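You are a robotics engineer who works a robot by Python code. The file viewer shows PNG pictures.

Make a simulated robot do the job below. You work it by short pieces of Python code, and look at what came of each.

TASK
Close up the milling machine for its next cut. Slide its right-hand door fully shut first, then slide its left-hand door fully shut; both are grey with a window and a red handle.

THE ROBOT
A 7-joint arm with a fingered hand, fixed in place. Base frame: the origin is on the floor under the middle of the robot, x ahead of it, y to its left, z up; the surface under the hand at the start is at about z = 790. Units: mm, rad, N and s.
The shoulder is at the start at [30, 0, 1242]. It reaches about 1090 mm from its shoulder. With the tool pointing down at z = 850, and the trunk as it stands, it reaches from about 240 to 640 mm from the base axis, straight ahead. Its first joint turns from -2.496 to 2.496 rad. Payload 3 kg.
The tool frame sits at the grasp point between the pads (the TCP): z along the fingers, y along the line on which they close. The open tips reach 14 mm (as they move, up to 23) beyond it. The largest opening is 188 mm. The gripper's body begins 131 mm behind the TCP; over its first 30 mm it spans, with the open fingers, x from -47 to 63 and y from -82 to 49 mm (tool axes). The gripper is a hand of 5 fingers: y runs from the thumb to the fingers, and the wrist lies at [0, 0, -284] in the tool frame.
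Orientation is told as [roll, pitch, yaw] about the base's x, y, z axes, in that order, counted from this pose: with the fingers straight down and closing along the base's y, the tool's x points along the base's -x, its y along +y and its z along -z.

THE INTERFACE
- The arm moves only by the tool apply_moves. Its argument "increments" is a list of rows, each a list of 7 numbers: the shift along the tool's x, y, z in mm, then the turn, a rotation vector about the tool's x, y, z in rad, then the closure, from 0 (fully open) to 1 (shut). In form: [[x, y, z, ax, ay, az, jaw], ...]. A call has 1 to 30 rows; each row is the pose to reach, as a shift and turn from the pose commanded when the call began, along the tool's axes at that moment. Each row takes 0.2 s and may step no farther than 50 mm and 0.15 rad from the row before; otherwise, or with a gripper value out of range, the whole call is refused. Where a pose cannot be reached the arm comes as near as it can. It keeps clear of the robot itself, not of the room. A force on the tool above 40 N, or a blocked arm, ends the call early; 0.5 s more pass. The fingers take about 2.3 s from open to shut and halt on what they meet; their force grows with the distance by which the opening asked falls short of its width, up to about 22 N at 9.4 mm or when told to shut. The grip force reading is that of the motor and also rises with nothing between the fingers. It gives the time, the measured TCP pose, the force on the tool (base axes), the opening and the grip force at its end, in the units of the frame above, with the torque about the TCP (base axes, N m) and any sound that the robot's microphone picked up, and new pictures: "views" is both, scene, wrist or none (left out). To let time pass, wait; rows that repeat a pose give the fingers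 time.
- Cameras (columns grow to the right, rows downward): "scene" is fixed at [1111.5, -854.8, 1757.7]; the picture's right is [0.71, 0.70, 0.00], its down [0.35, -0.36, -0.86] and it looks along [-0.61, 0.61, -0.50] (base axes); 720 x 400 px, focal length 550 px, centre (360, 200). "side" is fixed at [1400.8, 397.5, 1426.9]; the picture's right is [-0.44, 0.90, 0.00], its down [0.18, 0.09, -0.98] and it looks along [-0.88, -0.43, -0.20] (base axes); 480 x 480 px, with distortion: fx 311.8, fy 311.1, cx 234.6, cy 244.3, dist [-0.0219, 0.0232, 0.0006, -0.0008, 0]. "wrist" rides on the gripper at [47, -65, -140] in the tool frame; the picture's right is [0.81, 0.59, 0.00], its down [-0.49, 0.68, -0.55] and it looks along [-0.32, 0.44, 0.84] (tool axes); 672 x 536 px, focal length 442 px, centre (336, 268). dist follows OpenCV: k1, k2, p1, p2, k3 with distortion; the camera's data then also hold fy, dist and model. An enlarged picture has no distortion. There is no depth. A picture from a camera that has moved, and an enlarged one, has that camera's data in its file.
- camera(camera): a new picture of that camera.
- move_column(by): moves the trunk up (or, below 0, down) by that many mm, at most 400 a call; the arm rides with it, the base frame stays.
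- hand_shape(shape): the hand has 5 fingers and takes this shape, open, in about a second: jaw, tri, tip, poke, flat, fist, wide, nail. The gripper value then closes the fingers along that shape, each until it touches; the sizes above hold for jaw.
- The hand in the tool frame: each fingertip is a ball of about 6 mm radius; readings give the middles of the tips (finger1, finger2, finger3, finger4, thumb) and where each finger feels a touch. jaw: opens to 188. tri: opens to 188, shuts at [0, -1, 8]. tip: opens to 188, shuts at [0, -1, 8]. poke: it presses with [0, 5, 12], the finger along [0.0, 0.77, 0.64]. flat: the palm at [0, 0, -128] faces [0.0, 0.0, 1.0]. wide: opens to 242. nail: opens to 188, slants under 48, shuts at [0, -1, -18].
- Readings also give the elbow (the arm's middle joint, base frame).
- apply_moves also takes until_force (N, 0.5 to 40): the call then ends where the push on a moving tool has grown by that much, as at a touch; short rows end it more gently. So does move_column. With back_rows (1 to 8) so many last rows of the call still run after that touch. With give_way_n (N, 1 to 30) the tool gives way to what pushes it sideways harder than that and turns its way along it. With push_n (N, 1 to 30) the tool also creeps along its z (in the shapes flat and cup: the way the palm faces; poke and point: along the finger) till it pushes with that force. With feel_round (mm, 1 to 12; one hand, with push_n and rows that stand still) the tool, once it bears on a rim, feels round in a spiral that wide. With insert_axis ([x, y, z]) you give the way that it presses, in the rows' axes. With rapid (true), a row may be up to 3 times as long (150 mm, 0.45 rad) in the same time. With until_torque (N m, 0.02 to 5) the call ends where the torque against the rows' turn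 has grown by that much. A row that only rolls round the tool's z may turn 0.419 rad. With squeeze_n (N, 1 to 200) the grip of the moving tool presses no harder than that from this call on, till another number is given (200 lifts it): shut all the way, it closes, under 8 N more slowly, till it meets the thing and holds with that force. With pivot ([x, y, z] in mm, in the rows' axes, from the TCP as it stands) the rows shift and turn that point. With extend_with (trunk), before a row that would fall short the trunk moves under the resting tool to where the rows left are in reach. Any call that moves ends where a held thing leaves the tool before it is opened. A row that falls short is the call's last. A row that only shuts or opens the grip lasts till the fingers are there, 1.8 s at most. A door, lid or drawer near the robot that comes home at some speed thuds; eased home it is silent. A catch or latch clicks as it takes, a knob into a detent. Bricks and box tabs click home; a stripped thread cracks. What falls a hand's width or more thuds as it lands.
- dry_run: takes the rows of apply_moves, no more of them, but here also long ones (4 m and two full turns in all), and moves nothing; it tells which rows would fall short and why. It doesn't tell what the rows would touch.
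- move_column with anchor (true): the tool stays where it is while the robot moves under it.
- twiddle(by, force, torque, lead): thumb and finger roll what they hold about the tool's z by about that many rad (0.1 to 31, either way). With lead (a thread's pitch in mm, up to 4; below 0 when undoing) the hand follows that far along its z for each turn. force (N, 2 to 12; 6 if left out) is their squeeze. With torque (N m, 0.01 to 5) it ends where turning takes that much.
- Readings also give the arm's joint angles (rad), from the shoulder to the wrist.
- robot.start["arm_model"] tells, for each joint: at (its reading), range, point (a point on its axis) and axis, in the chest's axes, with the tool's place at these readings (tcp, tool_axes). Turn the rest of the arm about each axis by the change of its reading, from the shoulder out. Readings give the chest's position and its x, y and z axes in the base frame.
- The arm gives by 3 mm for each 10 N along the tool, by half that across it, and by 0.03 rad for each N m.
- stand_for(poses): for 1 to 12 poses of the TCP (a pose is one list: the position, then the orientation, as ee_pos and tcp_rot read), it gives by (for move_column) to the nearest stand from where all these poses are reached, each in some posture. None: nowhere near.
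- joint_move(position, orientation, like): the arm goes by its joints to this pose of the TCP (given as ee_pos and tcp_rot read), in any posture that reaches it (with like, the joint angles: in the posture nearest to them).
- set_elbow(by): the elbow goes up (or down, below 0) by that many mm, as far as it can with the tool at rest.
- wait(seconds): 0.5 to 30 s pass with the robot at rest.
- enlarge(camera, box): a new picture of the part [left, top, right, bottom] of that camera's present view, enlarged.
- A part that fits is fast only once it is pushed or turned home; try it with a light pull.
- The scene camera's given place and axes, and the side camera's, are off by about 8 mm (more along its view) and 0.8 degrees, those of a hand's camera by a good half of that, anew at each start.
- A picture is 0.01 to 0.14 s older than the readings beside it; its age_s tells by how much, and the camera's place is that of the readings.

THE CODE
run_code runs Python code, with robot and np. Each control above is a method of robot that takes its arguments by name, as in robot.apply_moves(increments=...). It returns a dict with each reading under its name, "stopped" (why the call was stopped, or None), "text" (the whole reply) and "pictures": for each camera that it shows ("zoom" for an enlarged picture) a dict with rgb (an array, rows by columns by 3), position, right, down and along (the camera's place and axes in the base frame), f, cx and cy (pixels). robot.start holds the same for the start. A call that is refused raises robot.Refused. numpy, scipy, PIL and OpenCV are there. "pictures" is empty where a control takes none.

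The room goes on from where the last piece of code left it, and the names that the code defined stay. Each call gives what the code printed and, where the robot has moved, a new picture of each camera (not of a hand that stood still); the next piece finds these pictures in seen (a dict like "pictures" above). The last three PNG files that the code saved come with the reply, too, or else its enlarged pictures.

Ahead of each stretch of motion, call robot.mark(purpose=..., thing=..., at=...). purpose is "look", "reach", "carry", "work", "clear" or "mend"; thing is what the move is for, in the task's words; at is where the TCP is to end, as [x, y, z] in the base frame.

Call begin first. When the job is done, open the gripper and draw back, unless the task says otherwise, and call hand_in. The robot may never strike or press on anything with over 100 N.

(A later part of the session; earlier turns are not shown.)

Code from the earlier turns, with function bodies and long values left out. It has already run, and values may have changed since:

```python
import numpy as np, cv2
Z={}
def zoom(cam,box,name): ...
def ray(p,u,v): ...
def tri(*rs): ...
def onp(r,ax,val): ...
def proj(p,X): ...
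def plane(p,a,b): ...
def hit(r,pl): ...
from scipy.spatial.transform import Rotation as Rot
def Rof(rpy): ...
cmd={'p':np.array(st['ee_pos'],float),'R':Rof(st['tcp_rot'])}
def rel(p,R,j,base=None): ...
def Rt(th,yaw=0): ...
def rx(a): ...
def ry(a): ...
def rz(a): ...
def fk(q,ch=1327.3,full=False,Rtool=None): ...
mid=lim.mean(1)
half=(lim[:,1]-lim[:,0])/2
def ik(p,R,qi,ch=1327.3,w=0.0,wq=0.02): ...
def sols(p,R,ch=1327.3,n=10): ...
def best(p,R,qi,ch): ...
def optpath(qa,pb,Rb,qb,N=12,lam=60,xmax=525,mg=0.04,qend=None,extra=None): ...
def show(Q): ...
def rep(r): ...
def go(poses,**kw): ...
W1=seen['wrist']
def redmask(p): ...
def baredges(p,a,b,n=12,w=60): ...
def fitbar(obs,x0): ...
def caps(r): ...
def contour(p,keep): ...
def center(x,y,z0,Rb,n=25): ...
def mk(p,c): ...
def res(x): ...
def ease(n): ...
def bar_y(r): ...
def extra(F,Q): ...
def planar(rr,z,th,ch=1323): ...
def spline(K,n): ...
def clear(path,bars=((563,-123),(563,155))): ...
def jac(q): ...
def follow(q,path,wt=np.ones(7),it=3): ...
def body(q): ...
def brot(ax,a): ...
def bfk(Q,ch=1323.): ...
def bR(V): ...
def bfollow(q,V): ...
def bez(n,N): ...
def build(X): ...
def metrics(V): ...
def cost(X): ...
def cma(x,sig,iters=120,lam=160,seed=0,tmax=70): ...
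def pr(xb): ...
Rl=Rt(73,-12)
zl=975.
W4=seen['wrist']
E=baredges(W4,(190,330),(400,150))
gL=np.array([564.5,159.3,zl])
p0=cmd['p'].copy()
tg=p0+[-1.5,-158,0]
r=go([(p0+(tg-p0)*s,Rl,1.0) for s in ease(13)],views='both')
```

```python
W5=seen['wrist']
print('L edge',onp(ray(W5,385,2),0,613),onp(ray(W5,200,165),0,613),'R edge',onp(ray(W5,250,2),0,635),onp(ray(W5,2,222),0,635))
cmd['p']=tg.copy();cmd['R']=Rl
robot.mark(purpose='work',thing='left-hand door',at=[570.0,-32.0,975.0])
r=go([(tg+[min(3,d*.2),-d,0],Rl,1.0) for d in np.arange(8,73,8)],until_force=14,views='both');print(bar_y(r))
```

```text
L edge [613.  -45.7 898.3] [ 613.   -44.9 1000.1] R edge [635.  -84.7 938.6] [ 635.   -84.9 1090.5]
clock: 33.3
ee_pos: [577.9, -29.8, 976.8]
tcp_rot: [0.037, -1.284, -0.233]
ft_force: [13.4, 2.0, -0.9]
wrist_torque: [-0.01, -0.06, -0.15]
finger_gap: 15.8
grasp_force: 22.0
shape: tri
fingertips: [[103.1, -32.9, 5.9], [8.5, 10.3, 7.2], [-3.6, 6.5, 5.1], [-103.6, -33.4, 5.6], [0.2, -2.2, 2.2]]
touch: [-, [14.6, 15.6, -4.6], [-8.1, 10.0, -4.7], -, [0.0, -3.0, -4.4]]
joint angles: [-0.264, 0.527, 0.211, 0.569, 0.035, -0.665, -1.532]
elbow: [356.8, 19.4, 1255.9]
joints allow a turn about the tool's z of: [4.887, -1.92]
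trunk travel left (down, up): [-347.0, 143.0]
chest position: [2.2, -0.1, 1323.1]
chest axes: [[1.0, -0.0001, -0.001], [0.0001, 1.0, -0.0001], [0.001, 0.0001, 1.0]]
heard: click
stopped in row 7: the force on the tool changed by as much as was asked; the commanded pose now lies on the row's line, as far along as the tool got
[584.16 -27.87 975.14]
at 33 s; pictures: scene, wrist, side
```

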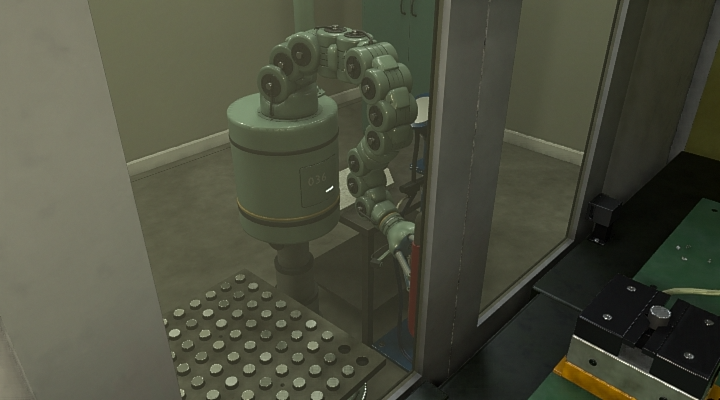

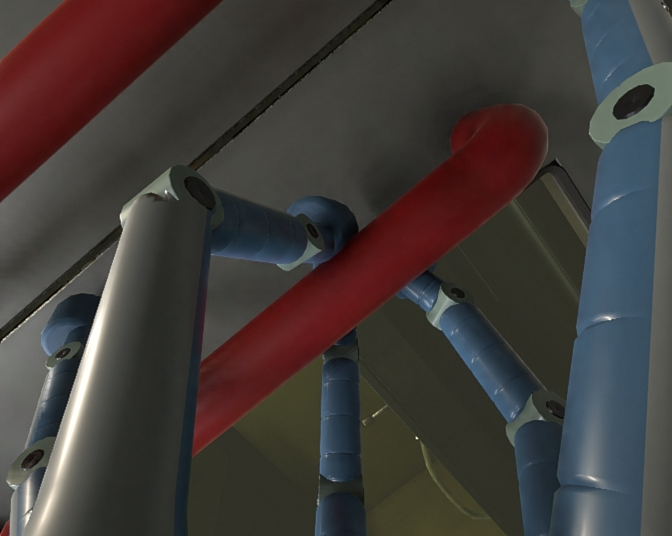

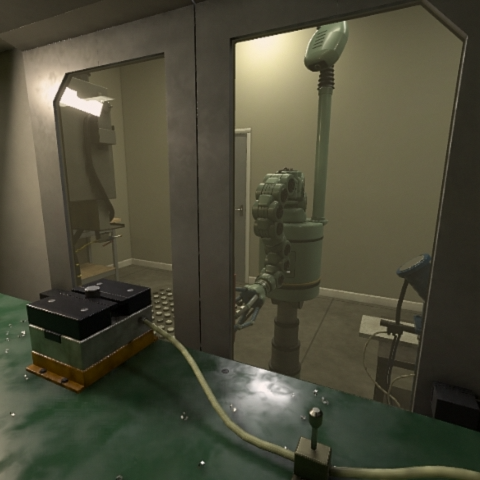

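```python
p=zoom('wrist',[200,20,380,170],'o');zoom('side',[150,80,250,180],'p');zoom('scene',[400,150,640,400],'q')
g=p['rgb'].mean(2)
for u in (200,336,470):
    col=cv2.GaussianBlur(g,(0,0),1.5)[:,u];idx=np.where(col<0.72*np.median(col))[0]
    if len(idx): print(u,idx.min(),idx.max(),onp(ray(p,u,idx.min()),0,613),onp(ray(p,u,idx.max()),0,613))
qn=np.array(r['joint angles'])
cmd['p']=np.array([573.,-31,975]);cmd['R']=Rl
ret={'a':[[570,-29,977,73,-12,0],[545,-24,982,73,-13,0],[520,-15,985,72,-17,0],[497,0,983,71,-22,0],[478,20,980,70,-27,0]],
     'b':[[570,-29,977,73,-12,0],[545,-24,978,73,-13,0],[520,-15,972,71,-16,0],[497,0,965,69,-20,0],[478,20,958,67,-24,0]],
     'c':[[570,-29,977,73,-12,0],[545,-22,980,73,-16,0],[520,-12,980,73,-22,0],[497,2,978,72,-28,0],[475,18,975,71,-34,0]]}
for k,Vr in ret.items():
    Vr=np.array(Vr,float);Q,bd=bfollow(qn,Vr[None]);pa=[(v[:3],bR(v[None])[0]) for v in Vr]
    print(k,bd[0],Q[0,-1],(half-np.abs(Q[0]-mid)).min(1),[clear([x],((565,-124),(565,-26))) for x in pa],robot.dry_run(increments=[rel(a,b,.6) for a,b in pa])['text'].split('\n')[0])
```

```text
o (536, 672, 3) {'position': array([421.5, -64.9, 970.8]), 'right': array([-0.11,  0.63, -0.77]), 'down': array([-0.24,  0.73,  0.63]), 'along': array([0.96, 0.26, 0.07]), 'f': 1579.6, 'cx': 500.4, 'cy': 886.2, 'age_s': 0.038}
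p (480, 480, 3) {'position': array([1400.8,  397.5, 1426.9]), 'right': array([-0.44,  0.9 ,  0.  ]), 'down': array([ 0.18,  0.09, -0.98]), 'along': array([-0.88, -0.43, -0.2 ]), 'f': 1481.4, 'cx': 404.8, 'cy': 786.5, 'age_s': 0.039}
q (400, 720, 3) {'position': array([1111.5, -854.8, 1757.7]), 'right': array([0.71, 0.7 , 0.  ]), 'down': array([ 0.35, -0.36, -0.86]), 'along': array([-0.61,  0.61, -0.5 ]), 'f': 879.2, 'cx': 144.0, 'cy': 80.0, 'age_s': 0.021}
200 325 366 [613.  -86.9 969.9] [613.  -83.6 972.9]
336 4 248 [ 613.  -102.5  936.4] [613.  -83.6 952.6]
470 80 131 [613.  -87.7 929.6] [613.  -83.7 932.9]
a [78.18 58.19 46.29 45.99 57.14] [-1.12  0.48  0.74  0.56  0.16 -0.63 -1.59] [ 0.01 -0.02 -0.03 -0.01 -0.11] [(16, 607, 69), (18, 583, 77), (27, 561, 91), (39, 542, 111), (54, 526, 137)] every row is in reach
b [78.18 58.04 45.99 43.58 52.  ] [-1.02  0.5   0.66  0.57  0.14 -0.63 -1.54] [ 0.01 -0.02 -0.02  0.01 -0.03] [(16, 607, 69), (18, 583, 75), (27, 561, 86), (34, 541, 105), (44, 525, 131)] every row is in reach
c [78.18 62.25 56.45 65.81 89.96] [-1.6   0.5   0.78  0.45  0.61 -0.49 -1.49] [ 0.01 -0.    0.02 -0.08 -0.15] [(16, 607, 69), (19, 585, 81), (26, 564, 97), (43, 545, 117), (63, 526, 141)] every row is in reach
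at 33 s; pictures: scene, wrist, side, o.png, p.png, q.png
```

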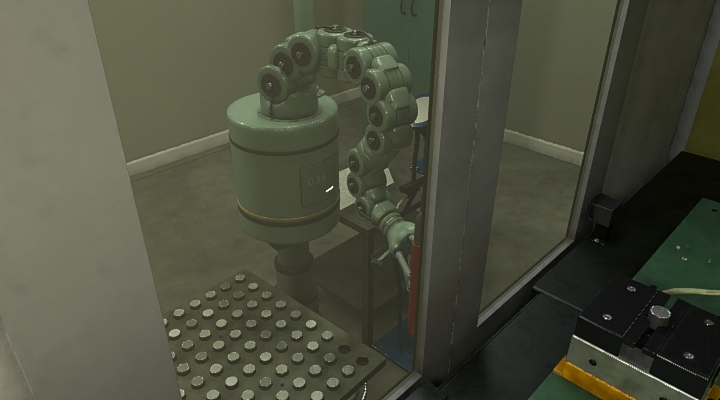

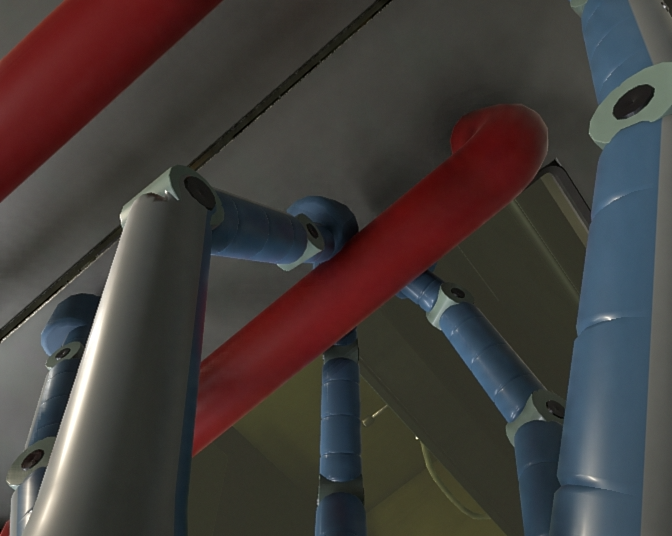

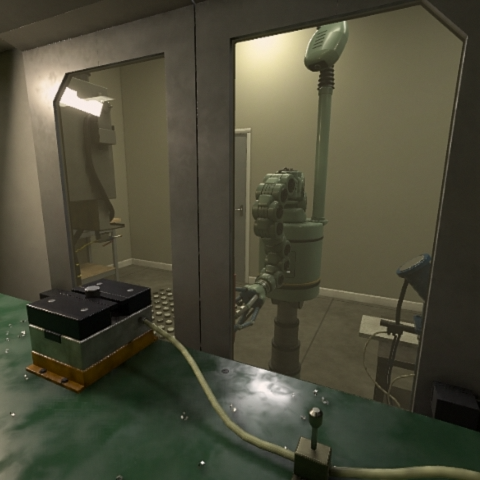

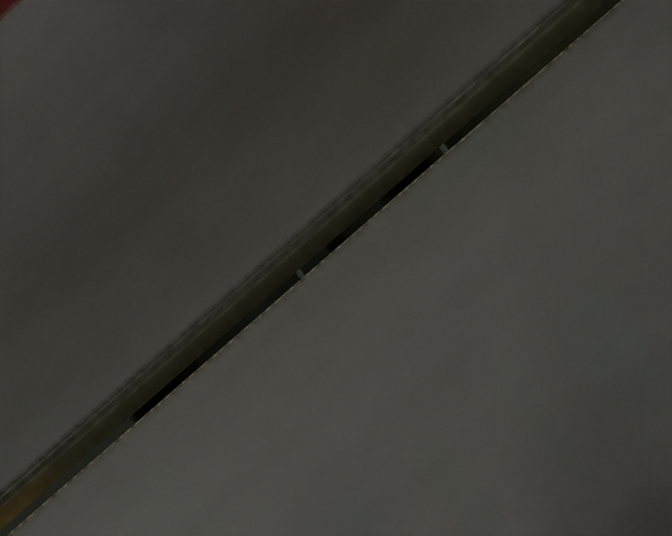

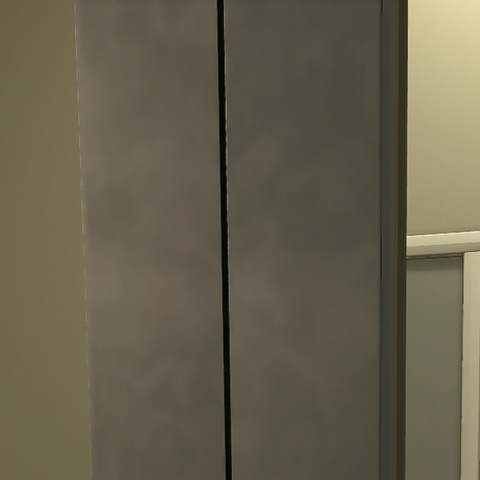

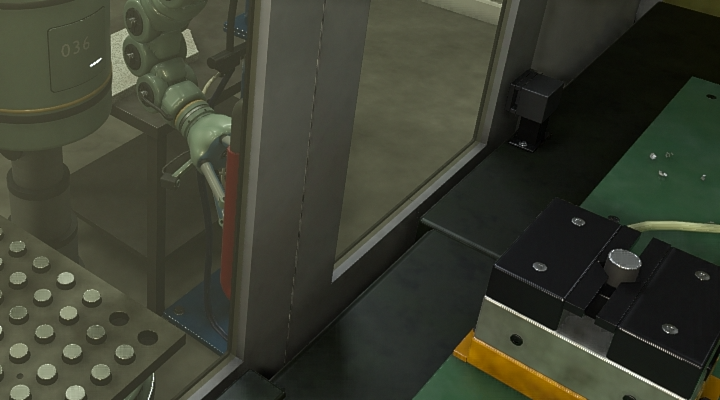

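```python
Vr=np.array([[566,-28,977,73,-12,0],[545,-24,979,73,-13,0],[520,-15,975,71,-16,0],[497,2,970,69,-19,0],[476,28,968,68,-22,0],[460,58,970,68,-23,0],[451,80,973,68,-23,0],[448,88,974,68,-23,0]],float)
js=[.62,.62,.6,.45,.25,.1,0,0]
Q,bd=bfollow(qn,Vr[None]);pa=[(v[:3],bR(v[None])[0]) for v in Vr]
print(bd[0],Q[0,-1])
poses=[(cmd['p'].copy(),Rl,.62)]+[(a,b,j) for (a,b),j in zip(pa,js)]
t=robot.dry_run(increments=[rel(*x) for x in poses])['text'];print(t)
if t.startswith('every row'):
    robot.mark(purpose='clear',thing="left-hand door's red handle",at=[448.0,88.0,974.0])
    r=go(poses,views='both')
```

```text
[74.65 58.02 46.14 42.42 45.84 54.82 65.37 70.1 ] [-1.49  0.46  0.83  0.53  0.28 -0.59 -1.61]
every row is in reach
fingertips at the last pose, as now bent (base frame): [[405.0, 69.0, 878.0], [455.0, 95.0, 966.0], [455.0, 89.0, 978.0], [475.0, 37.0, 1069.0], [448.0, 84.0, 975.0]]
clock: 38.2
ee_pos: [445.9, 86.5, 975.4]
tcp_rot: [0.014, -1.19, -0.401]
ft_force: [-0.5, 0.2, -0.2]
wrist_torque: [0.01, 0.04, -0.02]
finger_gap: 154.7
grasp_force: 0.0
shape: tri
fingertips: [[139.4, -44.9, -18.8], [52.5, 72.6, 7.9], [-53.0, 71.4, 8.1], [-138.7, -44.4, -18.9], [-0.5, -89.4, 6.7]]
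joint angles: [-1.253, 0.504, 0.3, 0.546, 0.949, -0.51, -1.098]
elbow: [221.3, 272.2, 1279.6]
joints allow a turn about the tool's z of: [4.363, -1.92]
trunk travel left (down, up): [-347.0, 143.0]
chest position: [0.3, -0.7, 1325.7]
chest axes: [[1.0, 0.0001, -0.0001], [-0.0001, 1.0, 0.0001], [0.0001, -0.0001, 1.0]]
at 38 s; pictures: scene, wrist, side
```

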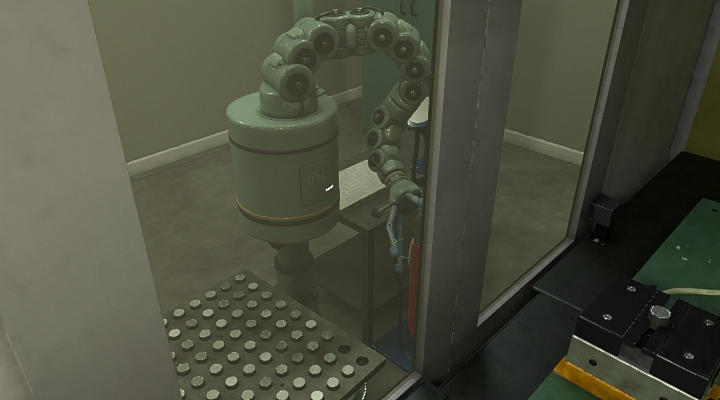

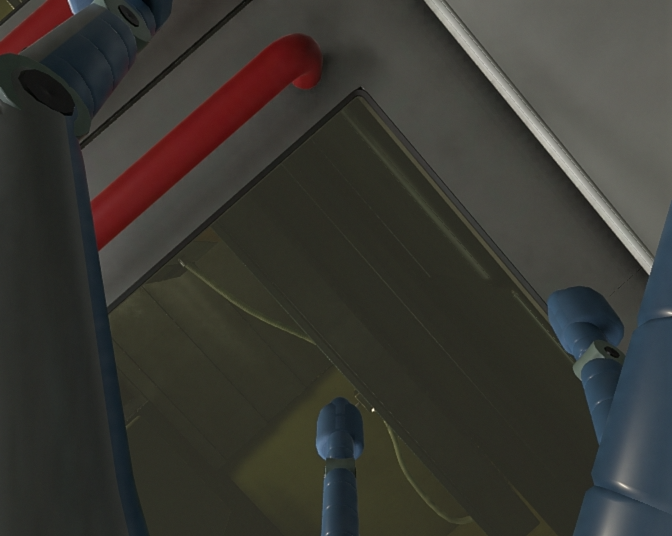

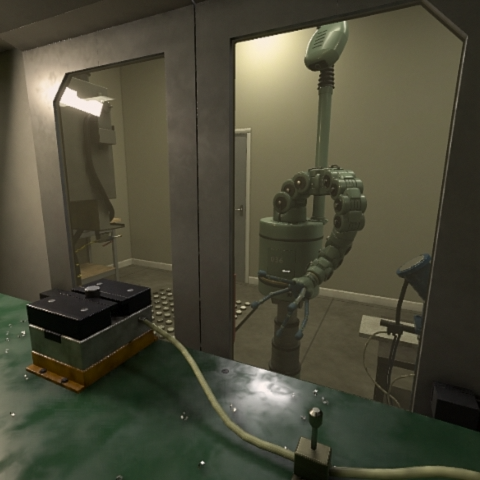

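```python
old=Z['p']['rgb'];new=zoom('side',[150,80,250,180],'s')['rgb']
for im in (old,new):
    g=im.astype(float).mean(2)[200:280].mean(0);i=np.where(g[200:250]<45)[0]+200;print(i.min(),i.max())
```

```text
s (480, 480, 3) {'position': array([1400.8,  397.5, 1426.9]), 'right': array([-0.44,  0.9 ,  0.  ]), 'down': array([ 0.18,  0.09, -0.98]), 'along': array([-0.88, -0.43, -0.2 ]), 'f': 1481.4, 'cx': 404.8, 'cy': 786.5, 'age_s': 0.027}
221 226
221 226
at 38 s; pictures: s.png
```

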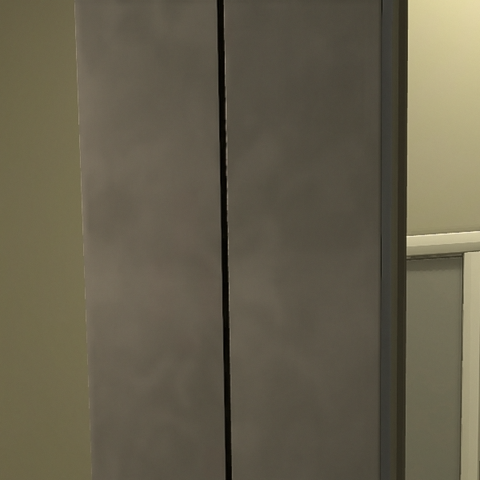

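Request:
hand_in()

```text
Handed in.
```

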